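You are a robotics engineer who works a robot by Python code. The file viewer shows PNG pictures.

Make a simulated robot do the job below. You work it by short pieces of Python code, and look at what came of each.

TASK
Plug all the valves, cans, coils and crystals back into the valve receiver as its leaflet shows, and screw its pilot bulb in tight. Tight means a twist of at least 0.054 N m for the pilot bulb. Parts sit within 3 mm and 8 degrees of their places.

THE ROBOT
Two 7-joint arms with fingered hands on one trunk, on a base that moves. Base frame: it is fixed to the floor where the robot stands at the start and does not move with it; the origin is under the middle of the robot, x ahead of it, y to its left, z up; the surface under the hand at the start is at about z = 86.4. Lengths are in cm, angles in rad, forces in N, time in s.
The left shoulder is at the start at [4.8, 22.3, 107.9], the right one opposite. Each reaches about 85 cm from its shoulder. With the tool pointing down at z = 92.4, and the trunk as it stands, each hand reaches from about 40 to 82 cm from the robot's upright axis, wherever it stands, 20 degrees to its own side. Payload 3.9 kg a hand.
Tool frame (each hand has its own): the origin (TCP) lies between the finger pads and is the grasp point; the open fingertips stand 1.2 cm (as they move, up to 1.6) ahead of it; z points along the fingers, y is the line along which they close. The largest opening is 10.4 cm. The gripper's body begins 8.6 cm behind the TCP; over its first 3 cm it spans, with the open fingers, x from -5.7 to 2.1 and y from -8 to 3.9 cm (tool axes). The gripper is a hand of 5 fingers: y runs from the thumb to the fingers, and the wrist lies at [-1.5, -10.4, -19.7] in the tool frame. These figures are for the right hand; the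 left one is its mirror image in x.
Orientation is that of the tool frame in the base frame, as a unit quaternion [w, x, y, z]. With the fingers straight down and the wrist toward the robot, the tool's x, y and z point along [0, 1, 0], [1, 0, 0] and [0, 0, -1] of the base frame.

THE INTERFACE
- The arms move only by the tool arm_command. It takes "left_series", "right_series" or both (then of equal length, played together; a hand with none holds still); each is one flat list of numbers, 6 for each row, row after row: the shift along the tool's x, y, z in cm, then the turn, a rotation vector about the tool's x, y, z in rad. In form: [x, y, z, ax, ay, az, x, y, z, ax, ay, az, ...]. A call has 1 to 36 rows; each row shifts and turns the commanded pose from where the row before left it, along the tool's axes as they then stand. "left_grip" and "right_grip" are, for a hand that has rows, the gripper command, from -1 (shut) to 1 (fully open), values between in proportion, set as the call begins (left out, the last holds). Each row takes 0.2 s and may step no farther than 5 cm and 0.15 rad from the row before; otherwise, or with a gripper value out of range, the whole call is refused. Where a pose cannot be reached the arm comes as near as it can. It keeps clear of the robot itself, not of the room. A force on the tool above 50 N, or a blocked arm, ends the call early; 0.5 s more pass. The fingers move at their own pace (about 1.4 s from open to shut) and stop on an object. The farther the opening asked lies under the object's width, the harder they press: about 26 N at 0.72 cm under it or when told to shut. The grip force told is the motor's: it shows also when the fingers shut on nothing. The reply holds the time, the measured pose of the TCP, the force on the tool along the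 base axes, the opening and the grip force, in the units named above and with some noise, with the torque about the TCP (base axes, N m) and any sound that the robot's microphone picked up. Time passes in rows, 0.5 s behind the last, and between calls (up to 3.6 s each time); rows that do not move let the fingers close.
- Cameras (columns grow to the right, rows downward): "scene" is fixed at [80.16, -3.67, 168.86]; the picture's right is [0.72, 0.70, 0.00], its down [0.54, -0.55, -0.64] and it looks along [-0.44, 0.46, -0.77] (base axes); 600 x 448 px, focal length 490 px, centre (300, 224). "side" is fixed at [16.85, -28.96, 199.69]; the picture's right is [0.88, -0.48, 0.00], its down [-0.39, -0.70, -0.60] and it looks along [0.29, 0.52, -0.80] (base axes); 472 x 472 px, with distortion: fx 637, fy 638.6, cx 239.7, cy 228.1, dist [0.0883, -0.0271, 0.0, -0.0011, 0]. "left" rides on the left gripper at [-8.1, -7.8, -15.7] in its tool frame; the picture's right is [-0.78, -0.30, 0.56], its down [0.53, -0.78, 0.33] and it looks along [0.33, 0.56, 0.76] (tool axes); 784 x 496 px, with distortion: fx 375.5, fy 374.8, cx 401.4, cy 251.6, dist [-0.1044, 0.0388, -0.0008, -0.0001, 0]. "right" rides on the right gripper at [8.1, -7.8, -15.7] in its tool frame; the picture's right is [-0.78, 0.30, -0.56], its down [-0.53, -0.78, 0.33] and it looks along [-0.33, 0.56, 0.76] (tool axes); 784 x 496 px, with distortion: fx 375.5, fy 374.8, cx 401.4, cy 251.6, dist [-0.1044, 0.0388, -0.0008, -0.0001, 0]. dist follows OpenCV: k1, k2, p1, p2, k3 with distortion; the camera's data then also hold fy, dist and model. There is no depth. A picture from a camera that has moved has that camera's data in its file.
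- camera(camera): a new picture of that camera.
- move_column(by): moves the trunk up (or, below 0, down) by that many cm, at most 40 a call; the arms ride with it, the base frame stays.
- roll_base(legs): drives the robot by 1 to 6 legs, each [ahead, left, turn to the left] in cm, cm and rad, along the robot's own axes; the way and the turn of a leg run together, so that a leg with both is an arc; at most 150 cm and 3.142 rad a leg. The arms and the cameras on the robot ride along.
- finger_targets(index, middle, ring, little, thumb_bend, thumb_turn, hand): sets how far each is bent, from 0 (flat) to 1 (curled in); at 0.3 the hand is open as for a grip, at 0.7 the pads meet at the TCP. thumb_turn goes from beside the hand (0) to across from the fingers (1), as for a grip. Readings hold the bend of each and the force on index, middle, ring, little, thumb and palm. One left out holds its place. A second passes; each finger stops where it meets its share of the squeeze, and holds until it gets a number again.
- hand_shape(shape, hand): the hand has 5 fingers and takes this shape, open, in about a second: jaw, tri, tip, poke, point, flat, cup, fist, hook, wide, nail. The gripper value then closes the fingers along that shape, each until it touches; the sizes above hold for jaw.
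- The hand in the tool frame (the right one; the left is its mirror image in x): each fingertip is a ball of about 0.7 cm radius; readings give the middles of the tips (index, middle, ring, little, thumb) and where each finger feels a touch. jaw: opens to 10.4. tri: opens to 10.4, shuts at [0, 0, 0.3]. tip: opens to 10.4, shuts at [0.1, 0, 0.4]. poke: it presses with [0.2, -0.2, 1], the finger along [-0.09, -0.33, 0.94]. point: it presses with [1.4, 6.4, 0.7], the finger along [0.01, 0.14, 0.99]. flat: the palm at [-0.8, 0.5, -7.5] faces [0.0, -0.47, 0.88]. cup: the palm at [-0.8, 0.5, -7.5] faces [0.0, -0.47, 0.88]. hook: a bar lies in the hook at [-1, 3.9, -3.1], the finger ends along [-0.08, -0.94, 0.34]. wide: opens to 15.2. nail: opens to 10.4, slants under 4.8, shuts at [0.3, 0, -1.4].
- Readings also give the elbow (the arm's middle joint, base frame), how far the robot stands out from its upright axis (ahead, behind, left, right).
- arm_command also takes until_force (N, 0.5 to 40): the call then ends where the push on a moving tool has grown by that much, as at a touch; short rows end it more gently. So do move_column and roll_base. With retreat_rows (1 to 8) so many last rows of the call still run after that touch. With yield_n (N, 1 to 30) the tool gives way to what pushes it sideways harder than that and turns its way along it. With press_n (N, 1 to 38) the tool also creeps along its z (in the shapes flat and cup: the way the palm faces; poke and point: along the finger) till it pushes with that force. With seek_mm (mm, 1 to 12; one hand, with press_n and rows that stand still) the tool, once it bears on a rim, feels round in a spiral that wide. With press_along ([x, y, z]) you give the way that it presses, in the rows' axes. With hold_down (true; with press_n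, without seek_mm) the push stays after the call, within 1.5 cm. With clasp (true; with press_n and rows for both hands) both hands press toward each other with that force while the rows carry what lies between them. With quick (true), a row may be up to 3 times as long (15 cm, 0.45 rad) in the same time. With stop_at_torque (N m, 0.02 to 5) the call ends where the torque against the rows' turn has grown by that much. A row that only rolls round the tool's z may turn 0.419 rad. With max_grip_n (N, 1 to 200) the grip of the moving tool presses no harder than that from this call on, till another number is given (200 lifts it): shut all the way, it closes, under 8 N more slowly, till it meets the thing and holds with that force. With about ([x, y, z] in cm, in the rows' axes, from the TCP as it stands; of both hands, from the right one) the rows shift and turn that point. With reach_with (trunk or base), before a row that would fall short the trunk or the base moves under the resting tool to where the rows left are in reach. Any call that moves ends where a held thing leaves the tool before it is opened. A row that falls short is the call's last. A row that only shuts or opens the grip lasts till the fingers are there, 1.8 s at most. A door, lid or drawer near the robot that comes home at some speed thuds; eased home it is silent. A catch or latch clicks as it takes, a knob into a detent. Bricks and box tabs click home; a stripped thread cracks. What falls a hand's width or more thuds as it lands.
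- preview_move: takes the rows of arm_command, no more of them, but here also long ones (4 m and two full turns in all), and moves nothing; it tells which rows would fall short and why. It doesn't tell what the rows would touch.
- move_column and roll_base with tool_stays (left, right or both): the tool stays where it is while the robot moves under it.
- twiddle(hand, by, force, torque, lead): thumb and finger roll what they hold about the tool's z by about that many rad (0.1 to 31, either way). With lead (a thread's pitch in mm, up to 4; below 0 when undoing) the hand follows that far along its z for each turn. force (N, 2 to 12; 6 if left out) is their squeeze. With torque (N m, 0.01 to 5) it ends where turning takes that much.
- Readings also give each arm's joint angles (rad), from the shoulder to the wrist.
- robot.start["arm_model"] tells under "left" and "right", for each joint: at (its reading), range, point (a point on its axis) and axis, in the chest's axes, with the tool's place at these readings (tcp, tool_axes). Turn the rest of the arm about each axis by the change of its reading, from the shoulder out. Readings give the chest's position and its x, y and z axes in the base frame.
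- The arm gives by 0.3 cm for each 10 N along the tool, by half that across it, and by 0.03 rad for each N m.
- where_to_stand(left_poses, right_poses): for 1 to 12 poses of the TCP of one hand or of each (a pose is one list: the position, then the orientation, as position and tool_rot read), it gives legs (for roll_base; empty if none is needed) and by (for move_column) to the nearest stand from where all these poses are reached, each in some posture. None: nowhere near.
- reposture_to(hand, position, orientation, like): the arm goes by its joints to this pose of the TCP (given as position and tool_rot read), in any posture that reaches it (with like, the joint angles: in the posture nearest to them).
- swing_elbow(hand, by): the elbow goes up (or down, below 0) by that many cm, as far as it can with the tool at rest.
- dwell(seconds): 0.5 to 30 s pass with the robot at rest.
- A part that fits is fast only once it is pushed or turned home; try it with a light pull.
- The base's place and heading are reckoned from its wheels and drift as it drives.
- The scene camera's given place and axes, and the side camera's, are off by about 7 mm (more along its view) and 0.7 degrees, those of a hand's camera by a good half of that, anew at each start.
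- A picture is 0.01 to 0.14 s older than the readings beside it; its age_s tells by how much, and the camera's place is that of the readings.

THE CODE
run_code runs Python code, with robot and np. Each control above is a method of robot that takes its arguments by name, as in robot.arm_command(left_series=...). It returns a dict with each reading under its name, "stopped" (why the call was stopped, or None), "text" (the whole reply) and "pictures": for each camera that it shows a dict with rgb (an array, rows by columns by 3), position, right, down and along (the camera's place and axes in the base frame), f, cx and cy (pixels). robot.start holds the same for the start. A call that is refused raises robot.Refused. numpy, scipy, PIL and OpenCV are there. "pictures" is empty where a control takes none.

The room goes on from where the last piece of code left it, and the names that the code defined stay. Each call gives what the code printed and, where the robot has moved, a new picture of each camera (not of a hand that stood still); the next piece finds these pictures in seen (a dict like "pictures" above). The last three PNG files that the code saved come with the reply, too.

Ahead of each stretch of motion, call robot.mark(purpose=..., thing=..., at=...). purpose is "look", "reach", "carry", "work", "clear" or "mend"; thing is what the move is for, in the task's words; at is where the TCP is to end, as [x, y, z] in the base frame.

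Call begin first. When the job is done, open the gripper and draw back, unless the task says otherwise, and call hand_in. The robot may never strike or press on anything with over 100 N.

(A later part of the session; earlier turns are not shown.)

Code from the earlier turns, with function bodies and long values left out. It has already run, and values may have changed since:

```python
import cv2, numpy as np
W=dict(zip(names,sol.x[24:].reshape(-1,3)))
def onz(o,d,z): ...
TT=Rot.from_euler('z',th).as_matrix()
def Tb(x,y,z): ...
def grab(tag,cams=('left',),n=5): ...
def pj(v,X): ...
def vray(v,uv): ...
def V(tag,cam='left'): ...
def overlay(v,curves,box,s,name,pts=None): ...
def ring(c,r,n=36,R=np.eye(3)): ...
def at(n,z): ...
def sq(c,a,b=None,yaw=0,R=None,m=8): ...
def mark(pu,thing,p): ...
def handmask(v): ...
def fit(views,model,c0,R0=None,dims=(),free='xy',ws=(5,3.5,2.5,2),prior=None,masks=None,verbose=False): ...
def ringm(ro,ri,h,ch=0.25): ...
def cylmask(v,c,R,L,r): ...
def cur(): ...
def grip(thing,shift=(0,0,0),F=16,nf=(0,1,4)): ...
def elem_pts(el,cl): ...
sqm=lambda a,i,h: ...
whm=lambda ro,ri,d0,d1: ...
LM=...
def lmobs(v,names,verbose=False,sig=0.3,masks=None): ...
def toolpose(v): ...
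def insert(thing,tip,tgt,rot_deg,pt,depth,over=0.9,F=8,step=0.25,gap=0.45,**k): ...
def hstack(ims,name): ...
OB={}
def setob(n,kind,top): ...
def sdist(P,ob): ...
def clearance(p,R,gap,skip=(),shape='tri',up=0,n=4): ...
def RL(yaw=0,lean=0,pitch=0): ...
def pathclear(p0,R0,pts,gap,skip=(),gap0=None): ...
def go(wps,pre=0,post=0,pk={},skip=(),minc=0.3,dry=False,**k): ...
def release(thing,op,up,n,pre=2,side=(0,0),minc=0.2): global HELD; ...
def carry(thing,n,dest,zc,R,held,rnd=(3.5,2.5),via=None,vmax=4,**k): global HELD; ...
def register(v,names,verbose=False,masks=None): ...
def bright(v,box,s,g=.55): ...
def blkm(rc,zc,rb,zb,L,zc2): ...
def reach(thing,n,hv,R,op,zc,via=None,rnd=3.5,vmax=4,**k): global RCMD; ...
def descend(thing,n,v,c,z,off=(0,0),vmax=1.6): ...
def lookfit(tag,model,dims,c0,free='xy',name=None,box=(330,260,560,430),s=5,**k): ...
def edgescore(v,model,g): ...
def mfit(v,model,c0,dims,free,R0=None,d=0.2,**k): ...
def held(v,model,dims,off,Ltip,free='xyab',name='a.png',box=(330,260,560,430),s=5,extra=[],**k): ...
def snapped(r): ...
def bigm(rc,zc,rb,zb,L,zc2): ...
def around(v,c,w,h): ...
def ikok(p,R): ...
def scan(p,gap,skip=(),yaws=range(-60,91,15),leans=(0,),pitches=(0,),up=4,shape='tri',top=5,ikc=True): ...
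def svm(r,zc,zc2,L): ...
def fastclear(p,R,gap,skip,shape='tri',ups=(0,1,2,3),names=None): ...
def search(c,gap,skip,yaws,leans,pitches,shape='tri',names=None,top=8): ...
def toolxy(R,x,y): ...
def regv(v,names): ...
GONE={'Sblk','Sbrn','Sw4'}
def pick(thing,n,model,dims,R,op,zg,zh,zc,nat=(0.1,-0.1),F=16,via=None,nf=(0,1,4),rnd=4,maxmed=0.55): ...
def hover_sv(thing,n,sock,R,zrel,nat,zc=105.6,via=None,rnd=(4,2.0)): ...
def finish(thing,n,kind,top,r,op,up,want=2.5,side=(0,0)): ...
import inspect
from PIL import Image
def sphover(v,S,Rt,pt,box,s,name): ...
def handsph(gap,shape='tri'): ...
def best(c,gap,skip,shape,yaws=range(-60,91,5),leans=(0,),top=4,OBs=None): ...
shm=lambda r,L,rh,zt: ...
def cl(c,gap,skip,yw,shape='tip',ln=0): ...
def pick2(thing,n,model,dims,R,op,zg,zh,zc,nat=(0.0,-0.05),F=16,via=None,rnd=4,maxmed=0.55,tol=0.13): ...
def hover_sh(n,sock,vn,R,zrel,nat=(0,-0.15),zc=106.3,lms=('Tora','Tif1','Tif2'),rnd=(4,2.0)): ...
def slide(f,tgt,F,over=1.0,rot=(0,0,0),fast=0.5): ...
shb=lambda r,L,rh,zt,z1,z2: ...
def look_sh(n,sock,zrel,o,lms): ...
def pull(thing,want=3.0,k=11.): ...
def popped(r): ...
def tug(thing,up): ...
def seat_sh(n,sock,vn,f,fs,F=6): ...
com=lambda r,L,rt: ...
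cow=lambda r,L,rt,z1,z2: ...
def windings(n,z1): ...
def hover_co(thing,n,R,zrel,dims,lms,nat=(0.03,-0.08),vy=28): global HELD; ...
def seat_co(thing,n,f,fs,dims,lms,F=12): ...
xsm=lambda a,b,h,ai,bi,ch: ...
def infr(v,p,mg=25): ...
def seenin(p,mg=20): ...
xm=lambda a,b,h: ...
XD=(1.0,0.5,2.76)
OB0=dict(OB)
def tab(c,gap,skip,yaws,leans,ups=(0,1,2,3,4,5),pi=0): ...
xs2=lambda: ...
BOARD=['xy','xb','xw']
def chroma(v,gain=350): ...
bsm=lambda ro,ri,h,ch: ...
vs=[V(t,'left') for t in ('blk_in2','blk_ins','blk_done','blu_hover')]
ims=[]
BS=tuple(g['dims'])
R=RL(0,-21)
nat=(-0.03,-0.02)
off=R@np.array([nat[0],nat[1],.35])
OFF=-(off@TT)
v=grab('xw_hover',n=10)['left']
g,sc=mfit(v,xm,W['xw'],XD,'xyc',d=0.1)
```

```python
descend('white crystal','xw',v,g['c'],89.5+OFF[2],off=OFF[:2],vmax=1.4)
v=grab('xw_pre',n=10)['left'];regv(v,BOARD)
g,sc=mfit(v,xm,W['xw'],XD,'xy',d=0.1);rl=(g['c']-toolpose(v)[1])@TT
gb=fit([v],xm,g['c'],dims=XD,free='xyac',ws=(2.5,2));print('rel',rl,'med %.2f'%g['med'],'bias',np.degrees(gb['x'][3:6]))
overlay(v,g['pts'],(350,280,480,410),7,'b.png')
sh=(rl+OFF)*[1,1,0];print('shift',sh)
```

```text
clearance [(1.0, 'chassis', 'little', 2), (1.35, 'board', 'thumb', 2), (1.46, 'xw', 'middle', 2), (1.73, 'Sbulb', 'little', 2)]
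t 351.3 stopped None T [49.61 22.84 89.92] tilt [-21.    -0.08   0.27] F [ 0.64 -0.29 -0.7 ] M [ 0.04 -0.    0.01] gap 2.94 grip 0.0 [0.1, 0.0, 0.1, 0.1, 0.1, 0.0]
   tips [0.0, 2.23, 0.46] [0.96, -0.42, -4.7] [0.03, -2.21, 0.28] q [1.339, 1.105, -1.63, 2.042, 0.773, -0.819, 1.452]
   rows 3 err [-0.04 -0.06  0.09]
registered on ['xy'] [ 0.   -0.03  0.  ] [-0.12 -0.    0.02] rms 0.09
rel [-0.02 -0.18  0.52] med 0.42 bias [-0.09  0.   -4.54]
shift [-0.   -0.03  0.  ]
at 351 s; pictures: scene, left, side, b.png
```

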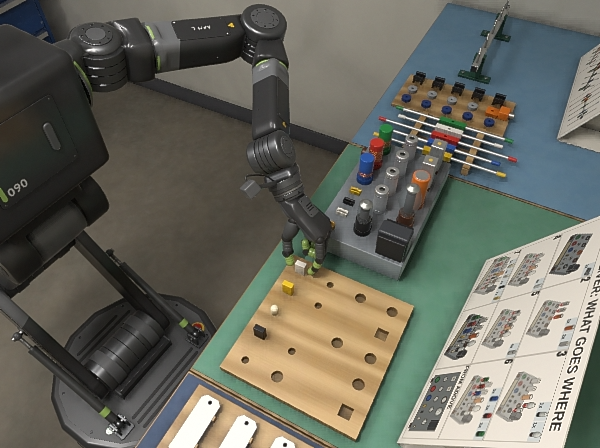

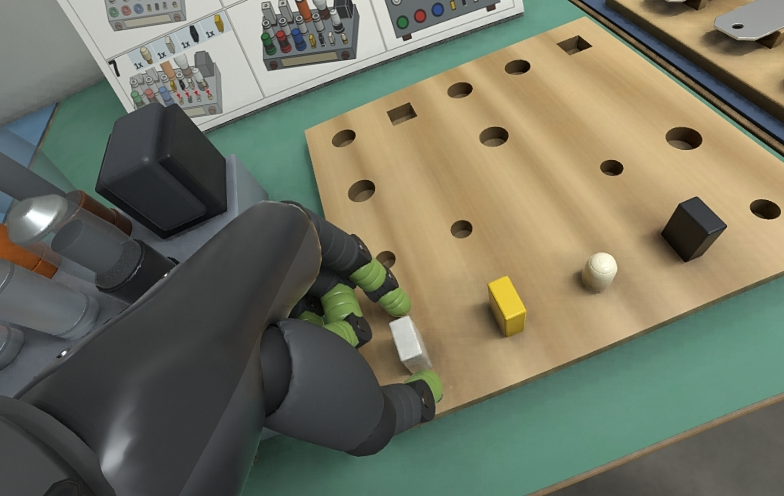

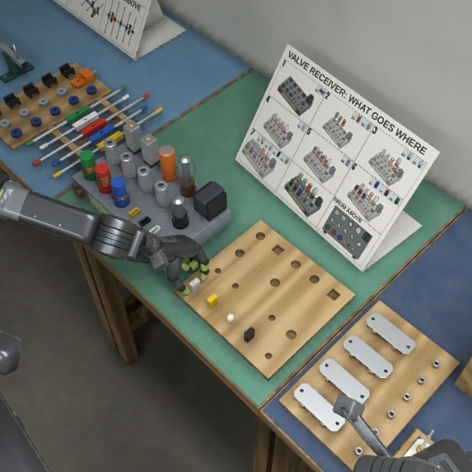

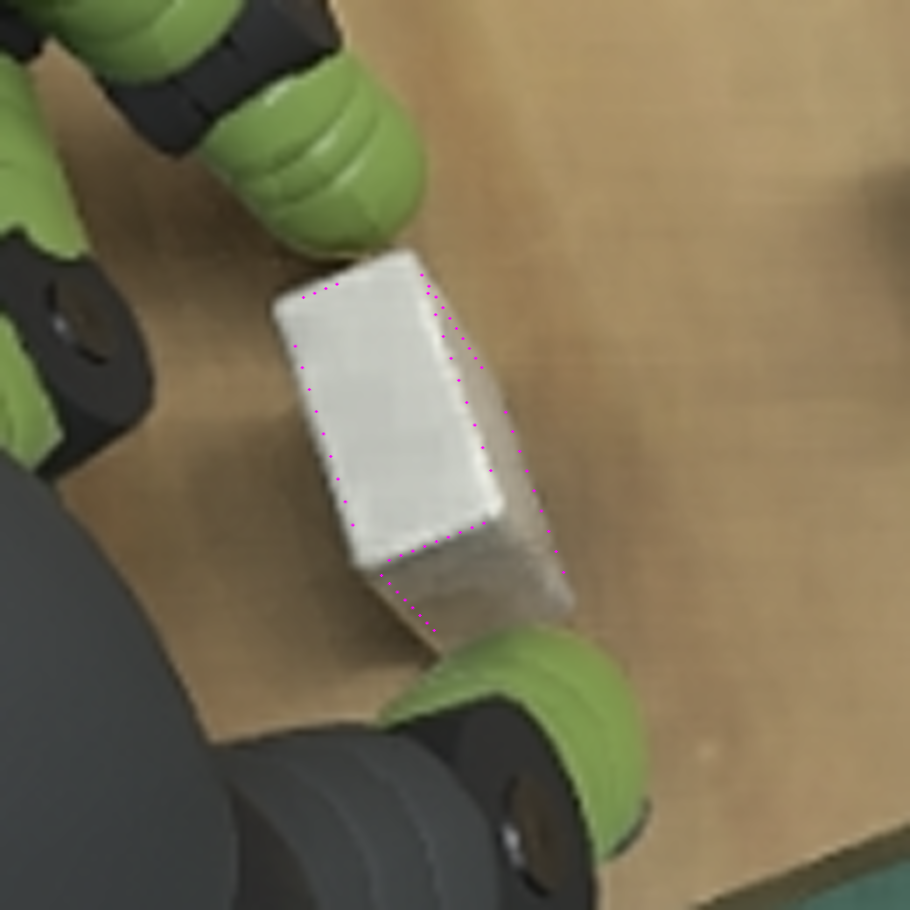

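```python
ok=grip('white crystal',(0,0,0),F=14,nf=(0,4));print(ok)
v0=V('xw_pre','left')
g0=fit([v0],xm,g['c'],dims=XD,free='xy01',ws=(2.5,2));print(g0['dims'],g0['med'])
v=grab('xw_held',n=10)['left'];regv(v,['xy'])
f=held(v,xm,tuple(g0['dims']),rl,3.55,free='xyac',name=None,d=0.08)
hstack([overlay(v,f['pts'],(370,290,460,400),8,None),bright(v,(370,290,460,400),8,.8)],'a.png')
```

```text
t 352.7 stopped None T [49.63 22.82 89.95] tilt [-20.93  -0.17   0.27] F [ 0.16 -0.88 -0.1 ] M [-0.02 -0.    0.  ] gap 1.66 grip 13.6 [13.0, 0.0, 0.0, 0.0, 12.6, 0.0]
   tips [-0.04, 1.28, 0.43] [0.96, -0.39, -5.18] [0.01, -1.68, 0.14] q [1.34, 1.105, -1.628, 2.042, 0.773, -0.819, 1.452]
    {'left_mean force': [0.39, 0.06, 0.27], 'left_touch': [[0.01, 0.89, 0.37], None, None, None, [-0.02, -1.2, 0.18]]}
True
[1.04 0.54 2.76] 0.18784588602476981
registered on ['xy'] [ 0.   -0.03  0.  ] [-0.11 -0.01  0.02] rms 0.09
held: top [49.53 22.7  90.39] rel [-0.05 -0.13  0.52] tilt [-0.01 -0.   -1.11] tip [49.53 22.7  86.84] med 0.12 n 30 [np.float32(10.0), np.float32(10.0), np.float32(10.0), np.float32(10.0), np.float32(10.0)]
at 353 s; pictures: scene, left, side, a.png
```

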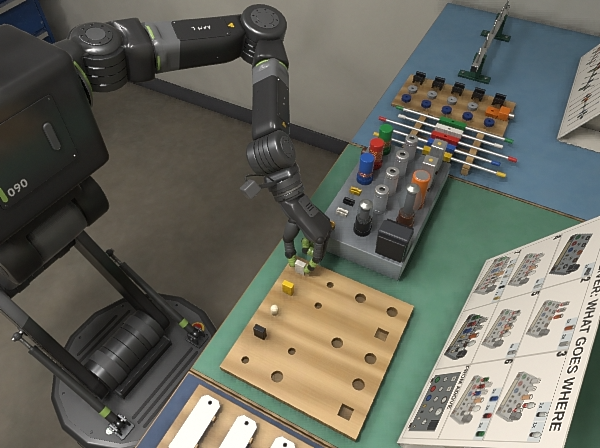

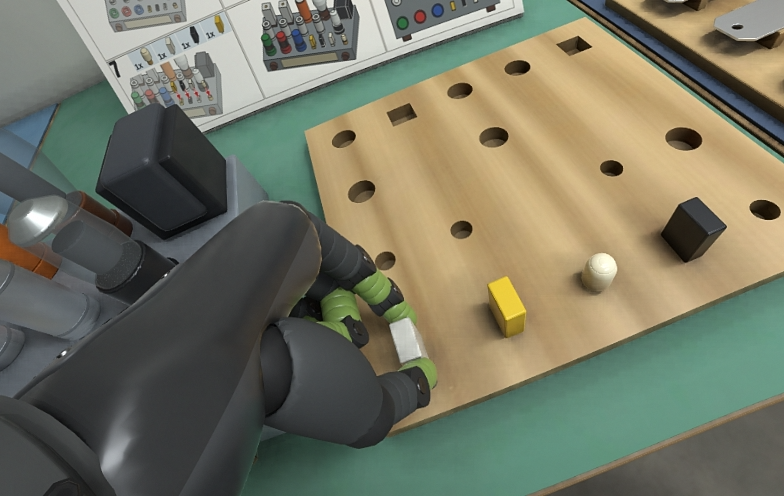

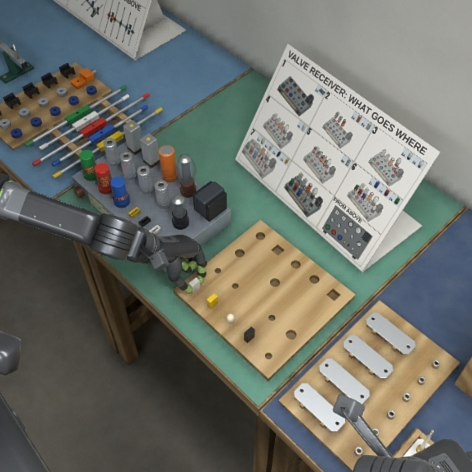

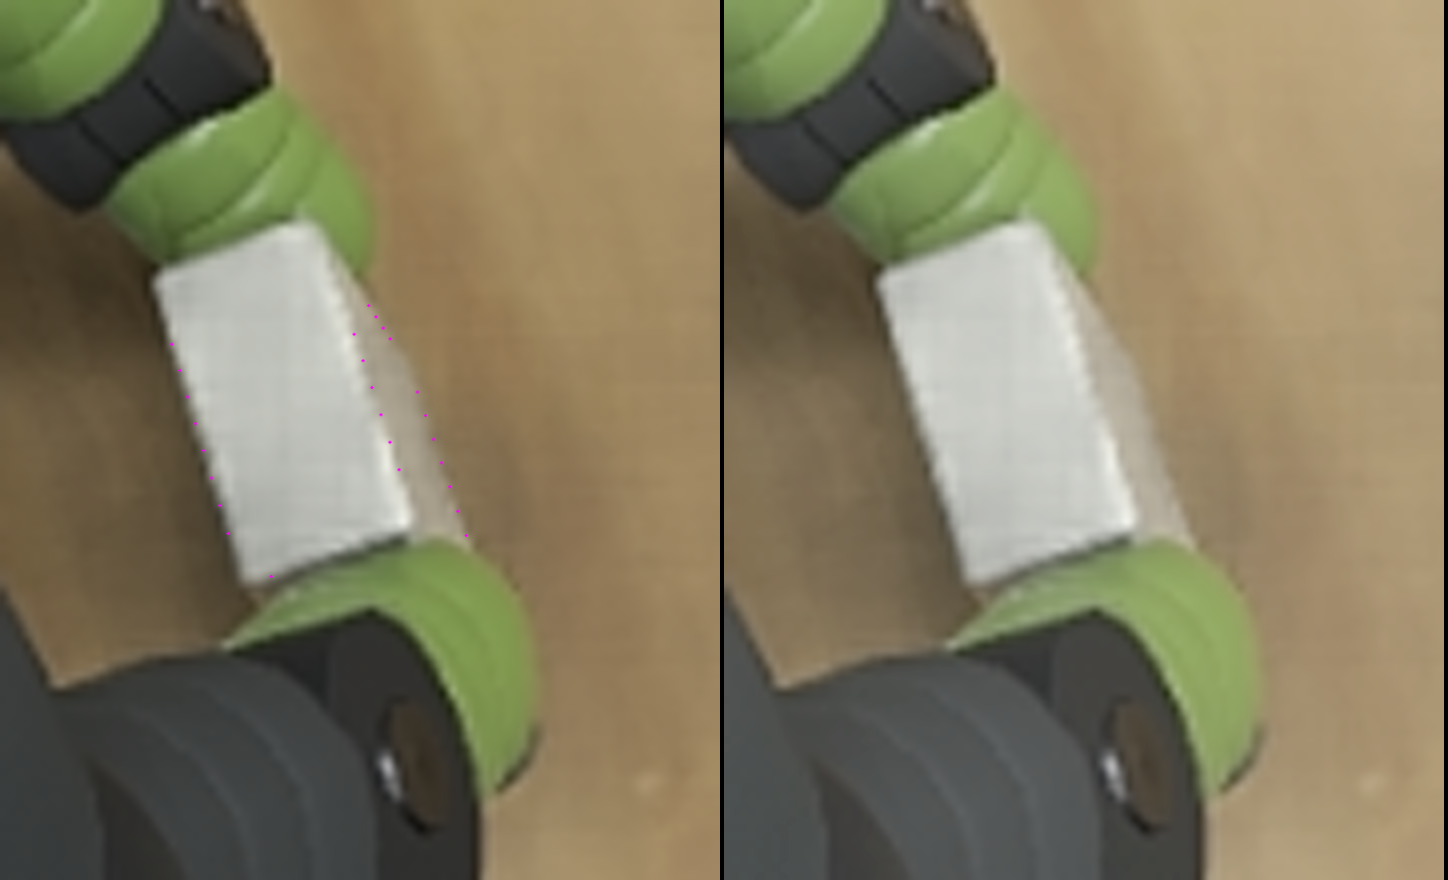

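```python
_hm=handmask
def handmask(v):
    if v['cam']!='left' or not v.get('noindex'): return _hm(v)
    q=dict(v);q['last']=dict(v['last']);t=list(v['last']['left_fingertips']);t[0]=[-0.6,3.6,-2.0];q['last']['left_fingertips']=t
    return _hm(q)
XD=(1.03,0.53,2.76)
for n in ('xy','xb','xw'): LM[n]=(xm,XD)
vh=V('xw_held','left');vh['noindex']=True
f0=held(vh,xm,XD,rl,3.55,free='xyabc',name=None,d=0.08)
vs0=grab('xw_held_s',cams=('scene',),n=16)['scene']
GONE.add('xw');OB.pop('xw');HELD=(1.0,-3.05,.5)
p0,R0=cur();dest=at('Sxw',92.34+0.65+3.55-0.52)-Tb(-0.05,-0.13,0);mark('carry','white crystal',dest)
go([(np.array([p0[0],p0[1],97.3]),R0),(Tb(50.0,36.2,97.4),R),(dest,R)],pk=dict(vmax=3.2,v0=.3,acc=.55,v1=.3,rnd=[4,2.5]))
vv=grab('xw_ins',cams=('left','scene'),n=16);v=vv['left'];v['noindex']=True
regv(v,('Sxb','Sxy','Tora','TSw4'))
f=held(v,xm,XD,(-0.05,-0.13,0.52),3.55,free='xyabc',name=None,d=0.08)
gs=fit([chroma(v)],bsm,W['Sbulb'],dims=BS,free='xy',ws=(3,2));print('bulb socket',(gs['c']-W['Sbulb'])@TT)
hstack([overlay(v,f['pts']+[sq(W['Sxw'],1.19,.595) if False else ring(W['Sxw'],.1)],(370,290,470,410),7.5,None),bright(v,(370,290,470,410),7.5,.8)],'a.png')
c=pj(vv['scene'],W['Sxw'][None])[0];Image.fromarray(bright(vv['scene'],(int(c[0])-30,int(c[1])-40,int(c[0])+30,int(c[1])+20),14,.8)).save('b.png')
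```

```text
held: top [49.48 22.7  90.39] rel [-0.09 -0.13  0.52] tilt [-0.1  -3.1  -1.57] tip [49.67 22.69 86.84] med 0.12 n 50 [np.float32(10.0), np.float32(10.0), np.float32(10.0), np.float32(10.0), np.float32(10.0)]
clearance [(1.21, 'chassis', 'little', 0), (1.28, 'blk', 'index', 11), (1.39, 'Sbulb', 'held', 8), (1.45, 'chassis', 'held', 11)]
t 355.9 stopped None T [51.64 37.17 95.92] tilt [-21.    -0.08   0.27] F [0.87 0.48 0.2 ] M [0.01 0.02 0.02] gap 1.61 grip 14.0 [12.5, 0.1, 0.0, 0.0, 12.5, 0.0]
   tips [-0.04, 1.28, 0.43] [0.78, -0.23, -5.83] [-0.1, -1.75, 0.26] q [1.463, 1.395, -1.566, 1.88, 1.37, -0.733, 0.77]
    {'left_touch': [[0.11, 0.87, 0.4], None, None, None, [-0.13, -1.22, 0.34]]}
   rows 12 err [ 0.   -0.05 -0.11]
no landmarks
held: top [51.52 37.01 96.43] rel [-0.07 -0.17  0.52] tilt [-2.05  1.36  0.65] tip [51.44 36.88 92.88] med 0.13 n 60 [np.float32(9.77), np.float32(9.76), np.float32(9.76), np.float32(9.76), np.float32(9.75)]
bulb socket [-0.06  0.15  0.  ]
at 356 s; pictures: scene, left, side, a.png, b.png
```

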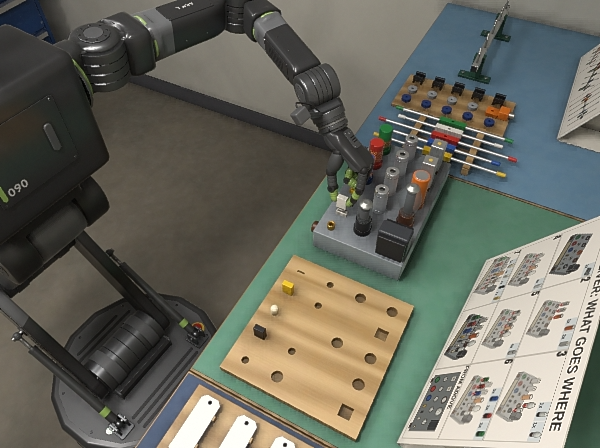

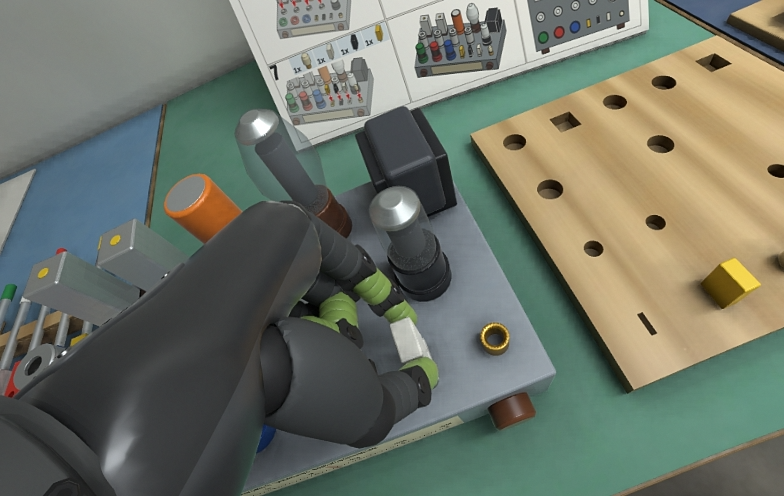

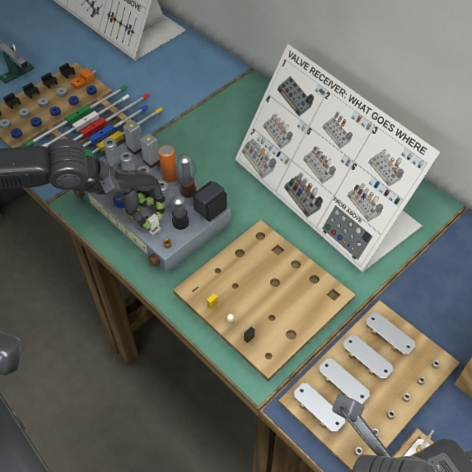

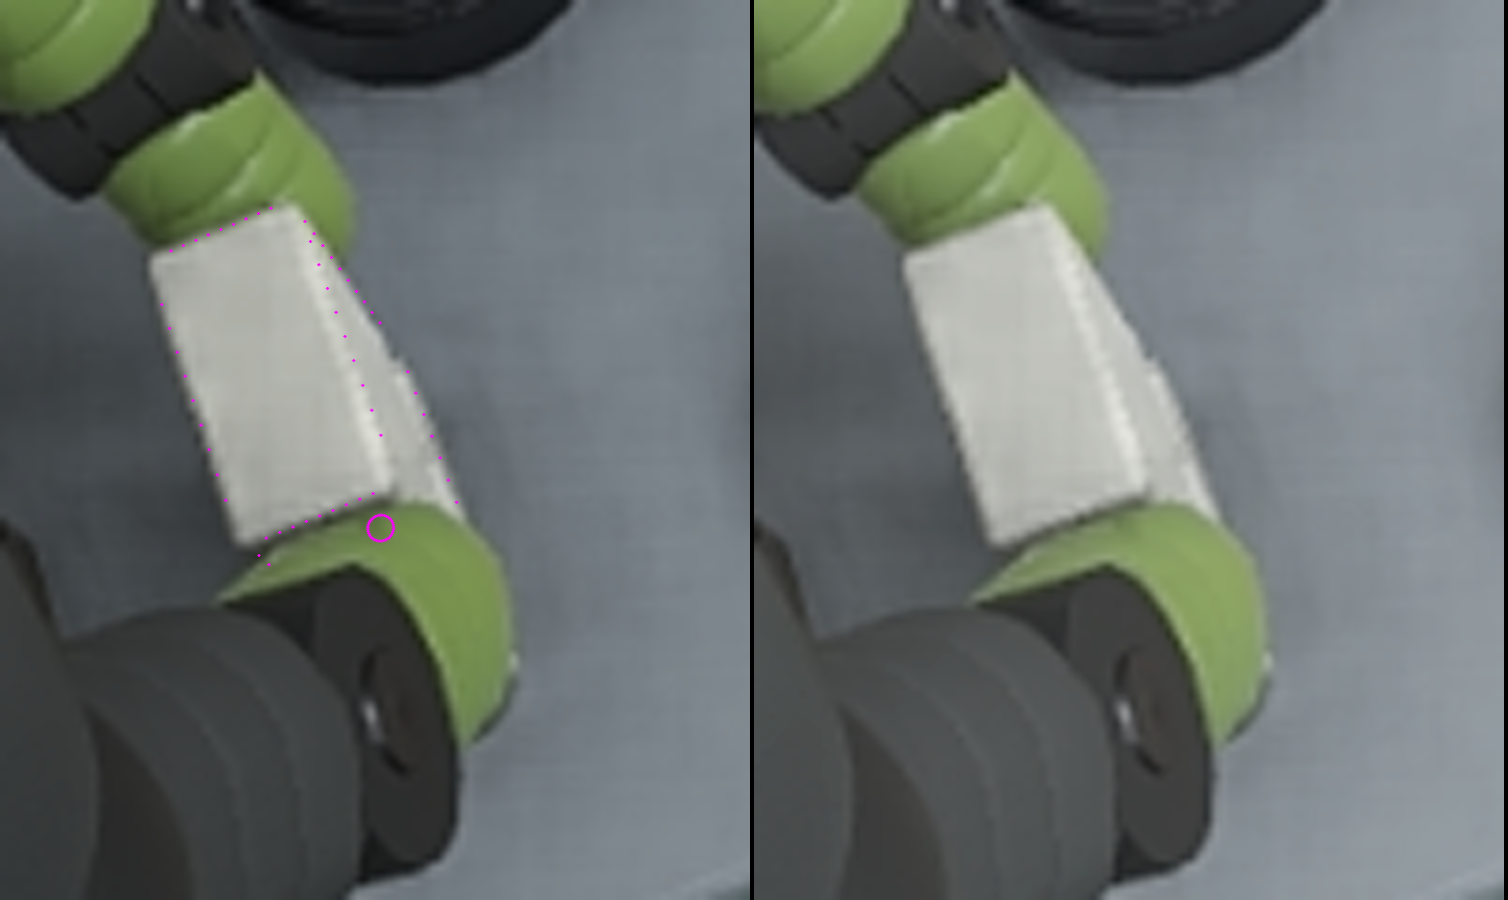

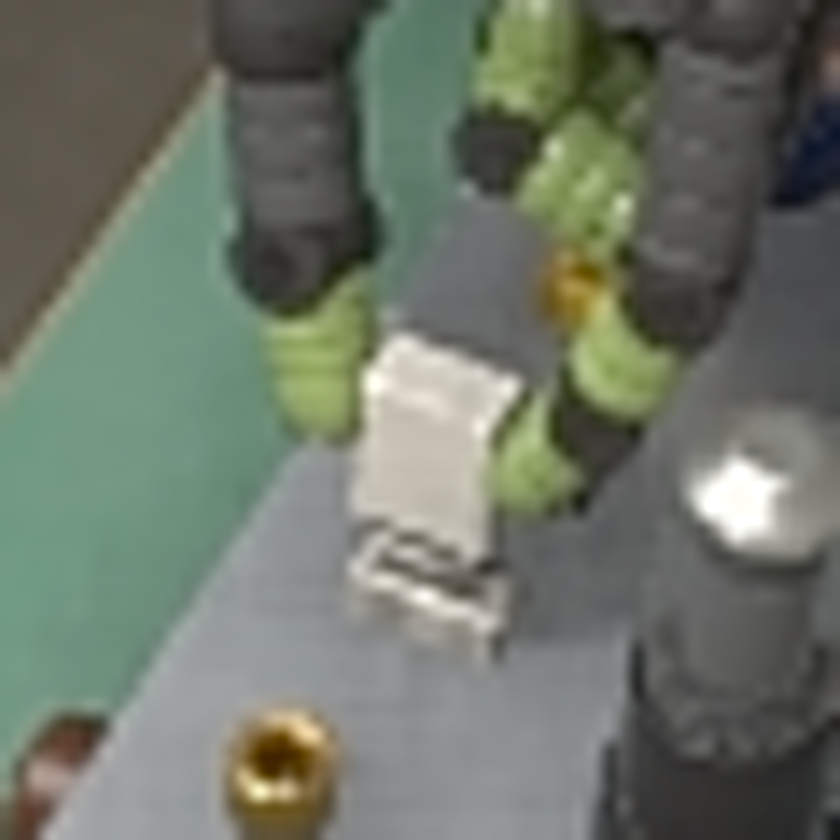

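```python
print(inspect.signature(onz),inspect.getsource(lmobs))
for uv in [(370+402/7.5-.5,290+362/7.5-.5),(370+465/7.5-.5,290+520/7.5-.5),(370+517/7.5-.5,290+662/7.5-.5)]:
    o,d=vray(v,uv);P=o+d*(92.34-o[2])/d[2];print(P@TT,'expected y',37.09-.595,'x',51.56+1.19,51.56-1.19)
for n in ('Tora','Tif1','Tif2'):
    g=fit([v],LM[n][0],W[n],dims=LM[n][1],free='xy',ws=(3,2));print(n,(g['c']-W[n])@TT,g['med'],g['n'])
g=fit([v],xm,W['xy'],dims=XD,free='xy',ws=(3,2));print('xy',(g['c']-W['xy'])@TT,g['med'],g['n'])
g=fit([v],ringm,W['Sblk'],dims=(1.81,1.03,1.1),free='xy',ws=(3,2),masks=[cylmask(v,at('Sblk',99.9),TT,7.2,1.62)]);print('Sblk',(g['c']-W['Sblk'])@TT,g['med'],g['n'])
def rect(c,a,b,n=12):
    C=np.array([[a,b,0],[-a,b,0],[-a,-b,0],[a,-b,0],[a,b,0]]);return np.concatenate([np.linspace(C[i],C[i+1],n) for i in range(4)])@TT.T+c
ft=fit([v],lambda:[('box',-.01,0,1.03,.53,True)],f['c'],free='xyc',ws=(2,1.5));print('top only',ft['c']@TT,np.degrees(ft['x'][5]),ft['med'])
hstack([overlay(v,[rect(W['Sxw'],1.19,.595),rect(ft['c']-[0,0,2.76],1.03,.53)]+ft['pts'],(380,305,450,390),11,None),overlay(v,gs['pts']+[ring(W['Sbulb'],.05)],(465,310,525,370),13,None)],'a.png')
```

```text
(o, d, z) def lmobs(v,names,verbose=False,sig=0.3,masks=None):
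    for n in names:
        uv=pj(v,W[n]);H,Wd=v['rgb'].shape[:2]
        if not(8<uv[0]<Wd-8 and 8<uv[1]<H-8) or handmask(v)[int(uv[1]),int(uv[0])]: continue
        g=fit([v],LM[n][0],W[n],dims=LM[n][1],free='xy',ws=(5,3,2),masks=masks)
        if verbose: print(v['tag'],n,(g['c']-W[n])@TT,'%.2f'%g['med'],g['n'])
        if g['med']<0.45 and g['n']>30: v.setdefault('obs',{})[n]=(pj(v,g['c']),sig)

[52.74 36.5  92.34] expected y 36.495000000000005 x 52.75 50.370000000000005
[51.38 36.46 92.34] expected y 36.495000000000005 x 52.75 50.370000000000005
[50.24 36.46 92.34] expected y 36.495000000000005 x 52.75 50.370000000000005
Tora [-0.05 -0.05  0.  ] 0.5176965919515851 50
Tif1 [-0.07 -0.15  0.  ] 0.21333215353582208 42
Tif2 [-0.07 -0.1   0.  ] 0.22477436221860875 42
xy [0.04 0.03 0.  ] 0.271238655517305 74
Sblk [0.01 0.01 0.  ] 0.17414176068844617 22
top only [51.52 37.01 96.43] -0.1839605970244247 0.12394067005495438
at 356 s; pictures: a.png
```

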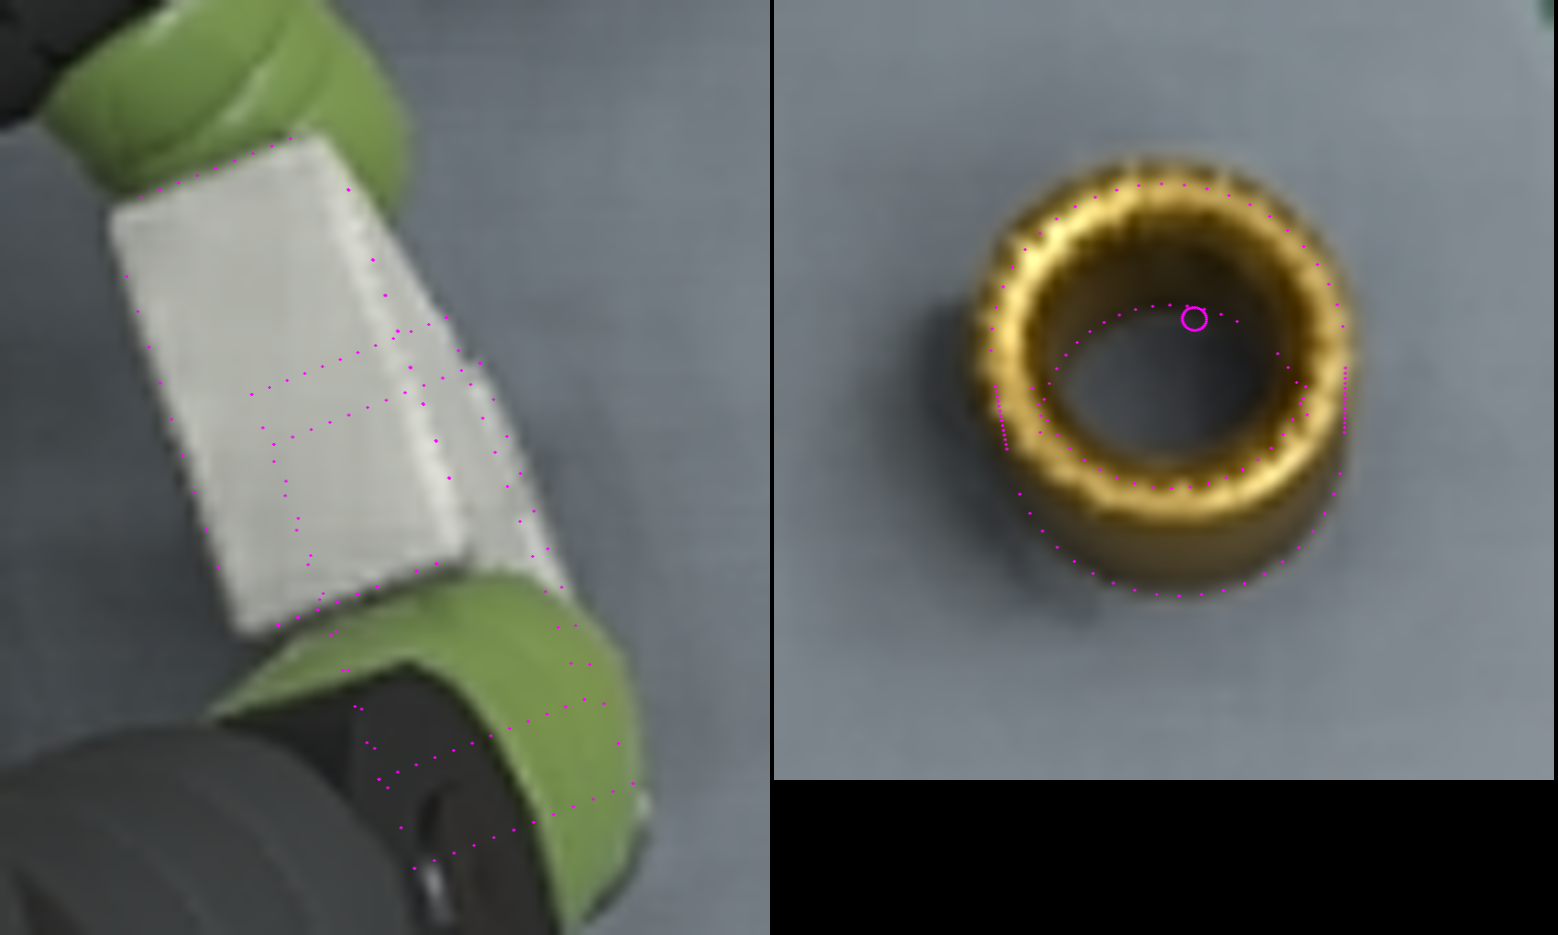

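```python
tip=ft['c']-[0,0,3.55]
r=insert('white crystal',tip,W['Sxw']+Tb(-0.01,-0.01,0),(0,0,0),f['pt'],0.79,F=9,over=0.9,step=0.2,gap=0.3)
vv=grab('xw_low',cams=('left','scene'),n=12);v=vv['left'];v['noindex']=True
ft=fit([v],lambda:[('box',-.01,0,1.03,.53,True)],toolpose(v)[1]+Tb(-.07,-.17,.52),free='xyc',ws=(3,2,1.5));print('top only',ft['c']@TT,np.degrees(ft['x'][5]),ft['med'])
hstack([overlay(v,[rect(W['Sxw'],1.19,.595),rect(at('Sxw',95.1),1.03,.53)],(380,305,450,390),10,None),bright(v,(380,305,450,390),10,.8)],'a.png')
c=pj(vv['scene'],W['Sxw'][None])[0];Image.fromarray(bright(vv['scene'],(int(c[0])-30,int(c[1])-40,int(c[0])+30,int(c[1])+20),14,.8)).save('b.png')
```

```text
shift [ 0.03  0.07 -0.54] seat TCP z about 94.58
t 358.9 stopped stopped in row 12 (left hand): the force on the tool changed by as much as was asked; the commanded pose now lies on the row's line, as far along as the tool got T [51.72 37.3  94.58] tilt [-21.06  -0.56   0.43] F [-0.21 -0.36  3.4 ] M [-0.01  0.02  0.  ] gap 1.53 grip 14.5 [13.3, 0.1, 0.1, 0.0, 13.2, 0.1]
   tips [0.06, 1.4, 0.42] [0.87, -0.34, -5.88] [-0.1, -1.75, 0.26] q [1.428, 1.391, -1.573, 1.869, 1.346, -0.688, 0.777]
    ['heard: snap', "stopped in row 12 (left hand): the force on the tool changed by as much as was asked; the commanded pose now lies on the row's line, as far along as the tool got"]
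    {'left_touch': [[0.02, 1.02, 0.37], None, None, None, [-0.14, -1.14, 0.32]], 'heard': 'snap', 'stopped in row 12 (left hand)': "the force on the tool changed by as much as was asked; the commanded pose now lies on the row's line, as far along as the tool got"}
top only [51.6  37.17 95.01] 0.45532326139310864 0.11732974510537052
at 359 s; pictures: scene, left, side, a.png, b.png
```

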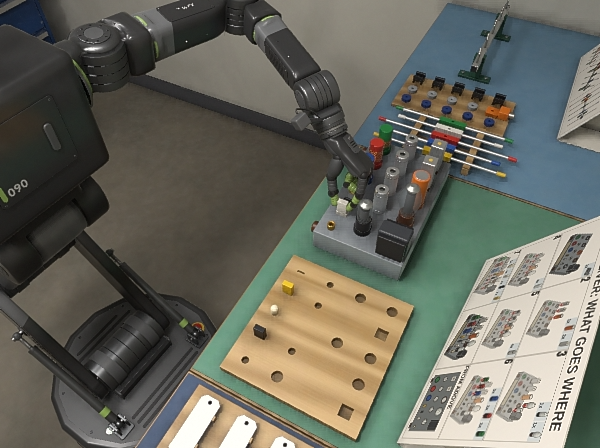

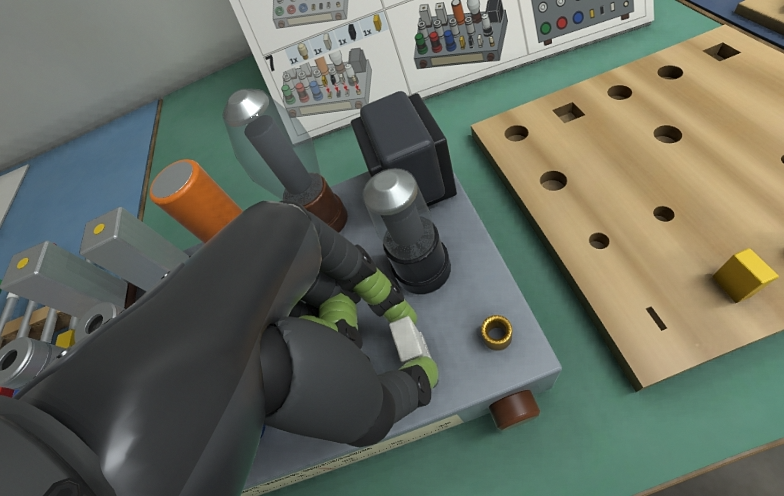

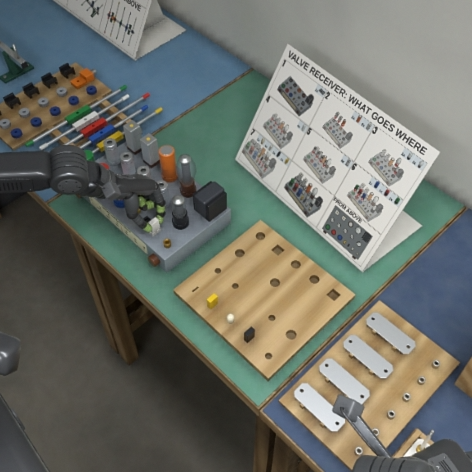

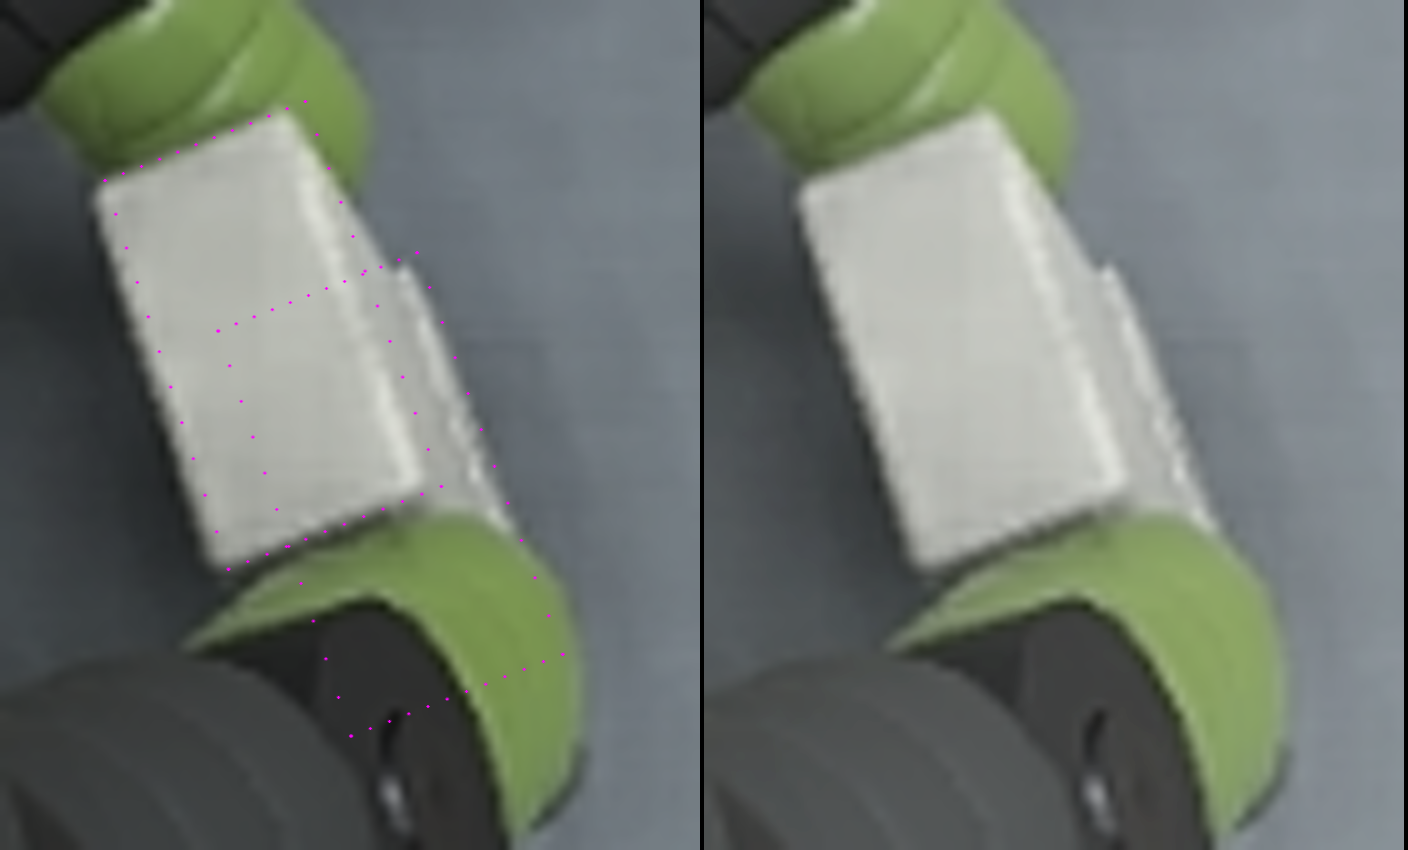

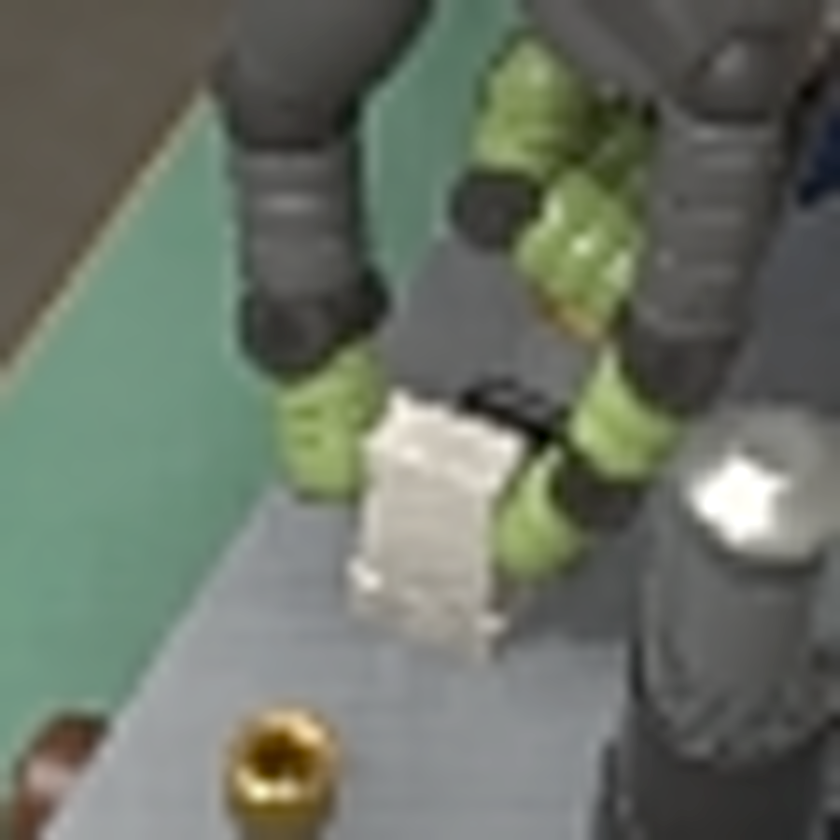

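```python
r,fz,dz=tug('white crystal',0.33)
assert not popped(r) and fz<-0.4 and dz<0.25
setob('xw',(1.03,.53,3.6),at('Sxw',95.1));GONE.add('Sxw')
r=release('white crystal',2.75,3.2,'xw',side=(-0.7,0));assert not popped(r)
grab('xw_after',n=16)
def reach_x(thing,n,R,via,zc=97.6):
    global OFF
    off=R@np.array([-0.03,-0.04,.35]);OFF=-(off@TT)
    reach(thing,n,at(n,93.0)+Tb(OFF[0],OFF[1],0),R,3.05,zc,via=via,rnd=[4]*len(via)+[4])
    v=grab(n+'_hover',n=10)['left'];v['noindex']=True;regv(v,BOARD)
    g,sc=mfit(v,xm,W[n],XD,'xyc',d=0.1);print('seen',(g['c']-W[n])@TT,np.degrees(g['x'][5]),'med %.2f'%g['med'],sc[:3])
    overlay(v,g['pts'],(330,260,560,430),4,'c.png');return v,g
R=RL(0,10)
v,g=reach_x('black crystal','xb',R,[(Tb(49.6,31,98.0),RL(0,-15))],zc=96.8)
```

```text
t 360.0 stopped None T [51.65 37.24 94.79] tilt [-20.88  -0.42   0.44] F [ 1.7   0.13 -1.8 ] M [-0.03  0.02  0.05] gap 1.49 grip 14.0 [13.3, 0.0, 0.0, 0.0, 12.0, 0.0]
   tips [0.06, 1.4, 0.42] [0.87, -0.34, -5.88] [0.07, -1.59, 0.35] q [1.429, 1.395, -1.569, 1.876, 1.342, -0.695, 0.782]
    {'left_mean force': [1.31, 0.15, -2.26], 'left_touch': [[0.01, 1.0, 0.42], None, None, None, [0.04, -1.17, 0.31]]}
   pull: asked 0.33 cm, rose 0.23 cm, Fz -2.3 
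clearance [(1.06, 'blk', 'index', 0), (1.25, 'shD', 'ring', 0), (1.85, 'xw', 'middle', 0), (2.42, 'chassis', 'thumb', 0)]
t 362.3 stopped None T [50.92 37.14 97.87] tilt [-20.89  -0.58   0.34] F [-0.47 -0.91  0.2 ] M [0.01 0.02 0.04] gap 2.83 grip 0.0 [0.0, 0.0, 0.1, 0.0, 0.1, 0.0]
   tips [-0.07, 2.11, 0.35] [0.87, -0.42, -4.7] [-0.03, -2.1, 0.33] q [1.473, 1.426, -1.52, 1.916, 1.388, -0.778, 0.77]
   rows 5 err [-0.07 -0.04 -0.12]
clearance [(1.12, 'blk', 'index', 0), (1.75, 'xw', 'index', 0), (1.86, 'xb', 'thumb', 11), (3.11, 'shD', 'ring', 0)]
t 365.7 stopped None T [49.58  7.08 93.26] tilt [ 9.73  0.43 -0.44] F [-0.06 -0.19 -1.  ] M [ 0.05 -0.   -0.05] gap 3.09 grip 0.1 [0.0, 0.1, 0.1, 0.0, 0.1, 0.0]
   tips [-0.17, 2.15, 0.43] [0.87, -0.42, -4.7] [-0.04, -2.37, 0.25] q [1.56, 0.346, -1.689, 1.808, 0.857, -1.597, 1.524]
   rows 12 err [-0.07  0.01  0.25]
registered on ['xb'] [-0.   -0.03  0.01] [-0.07  0.01  0.  ] rms 0.08
seen [-0. -0.  0.] 0.2629828743497493 med 0.14 [np.float32(9.88), np.float32(9.88), np.float32(9.88)]
at 366 s; pictures: scene, left, side, c.png
```

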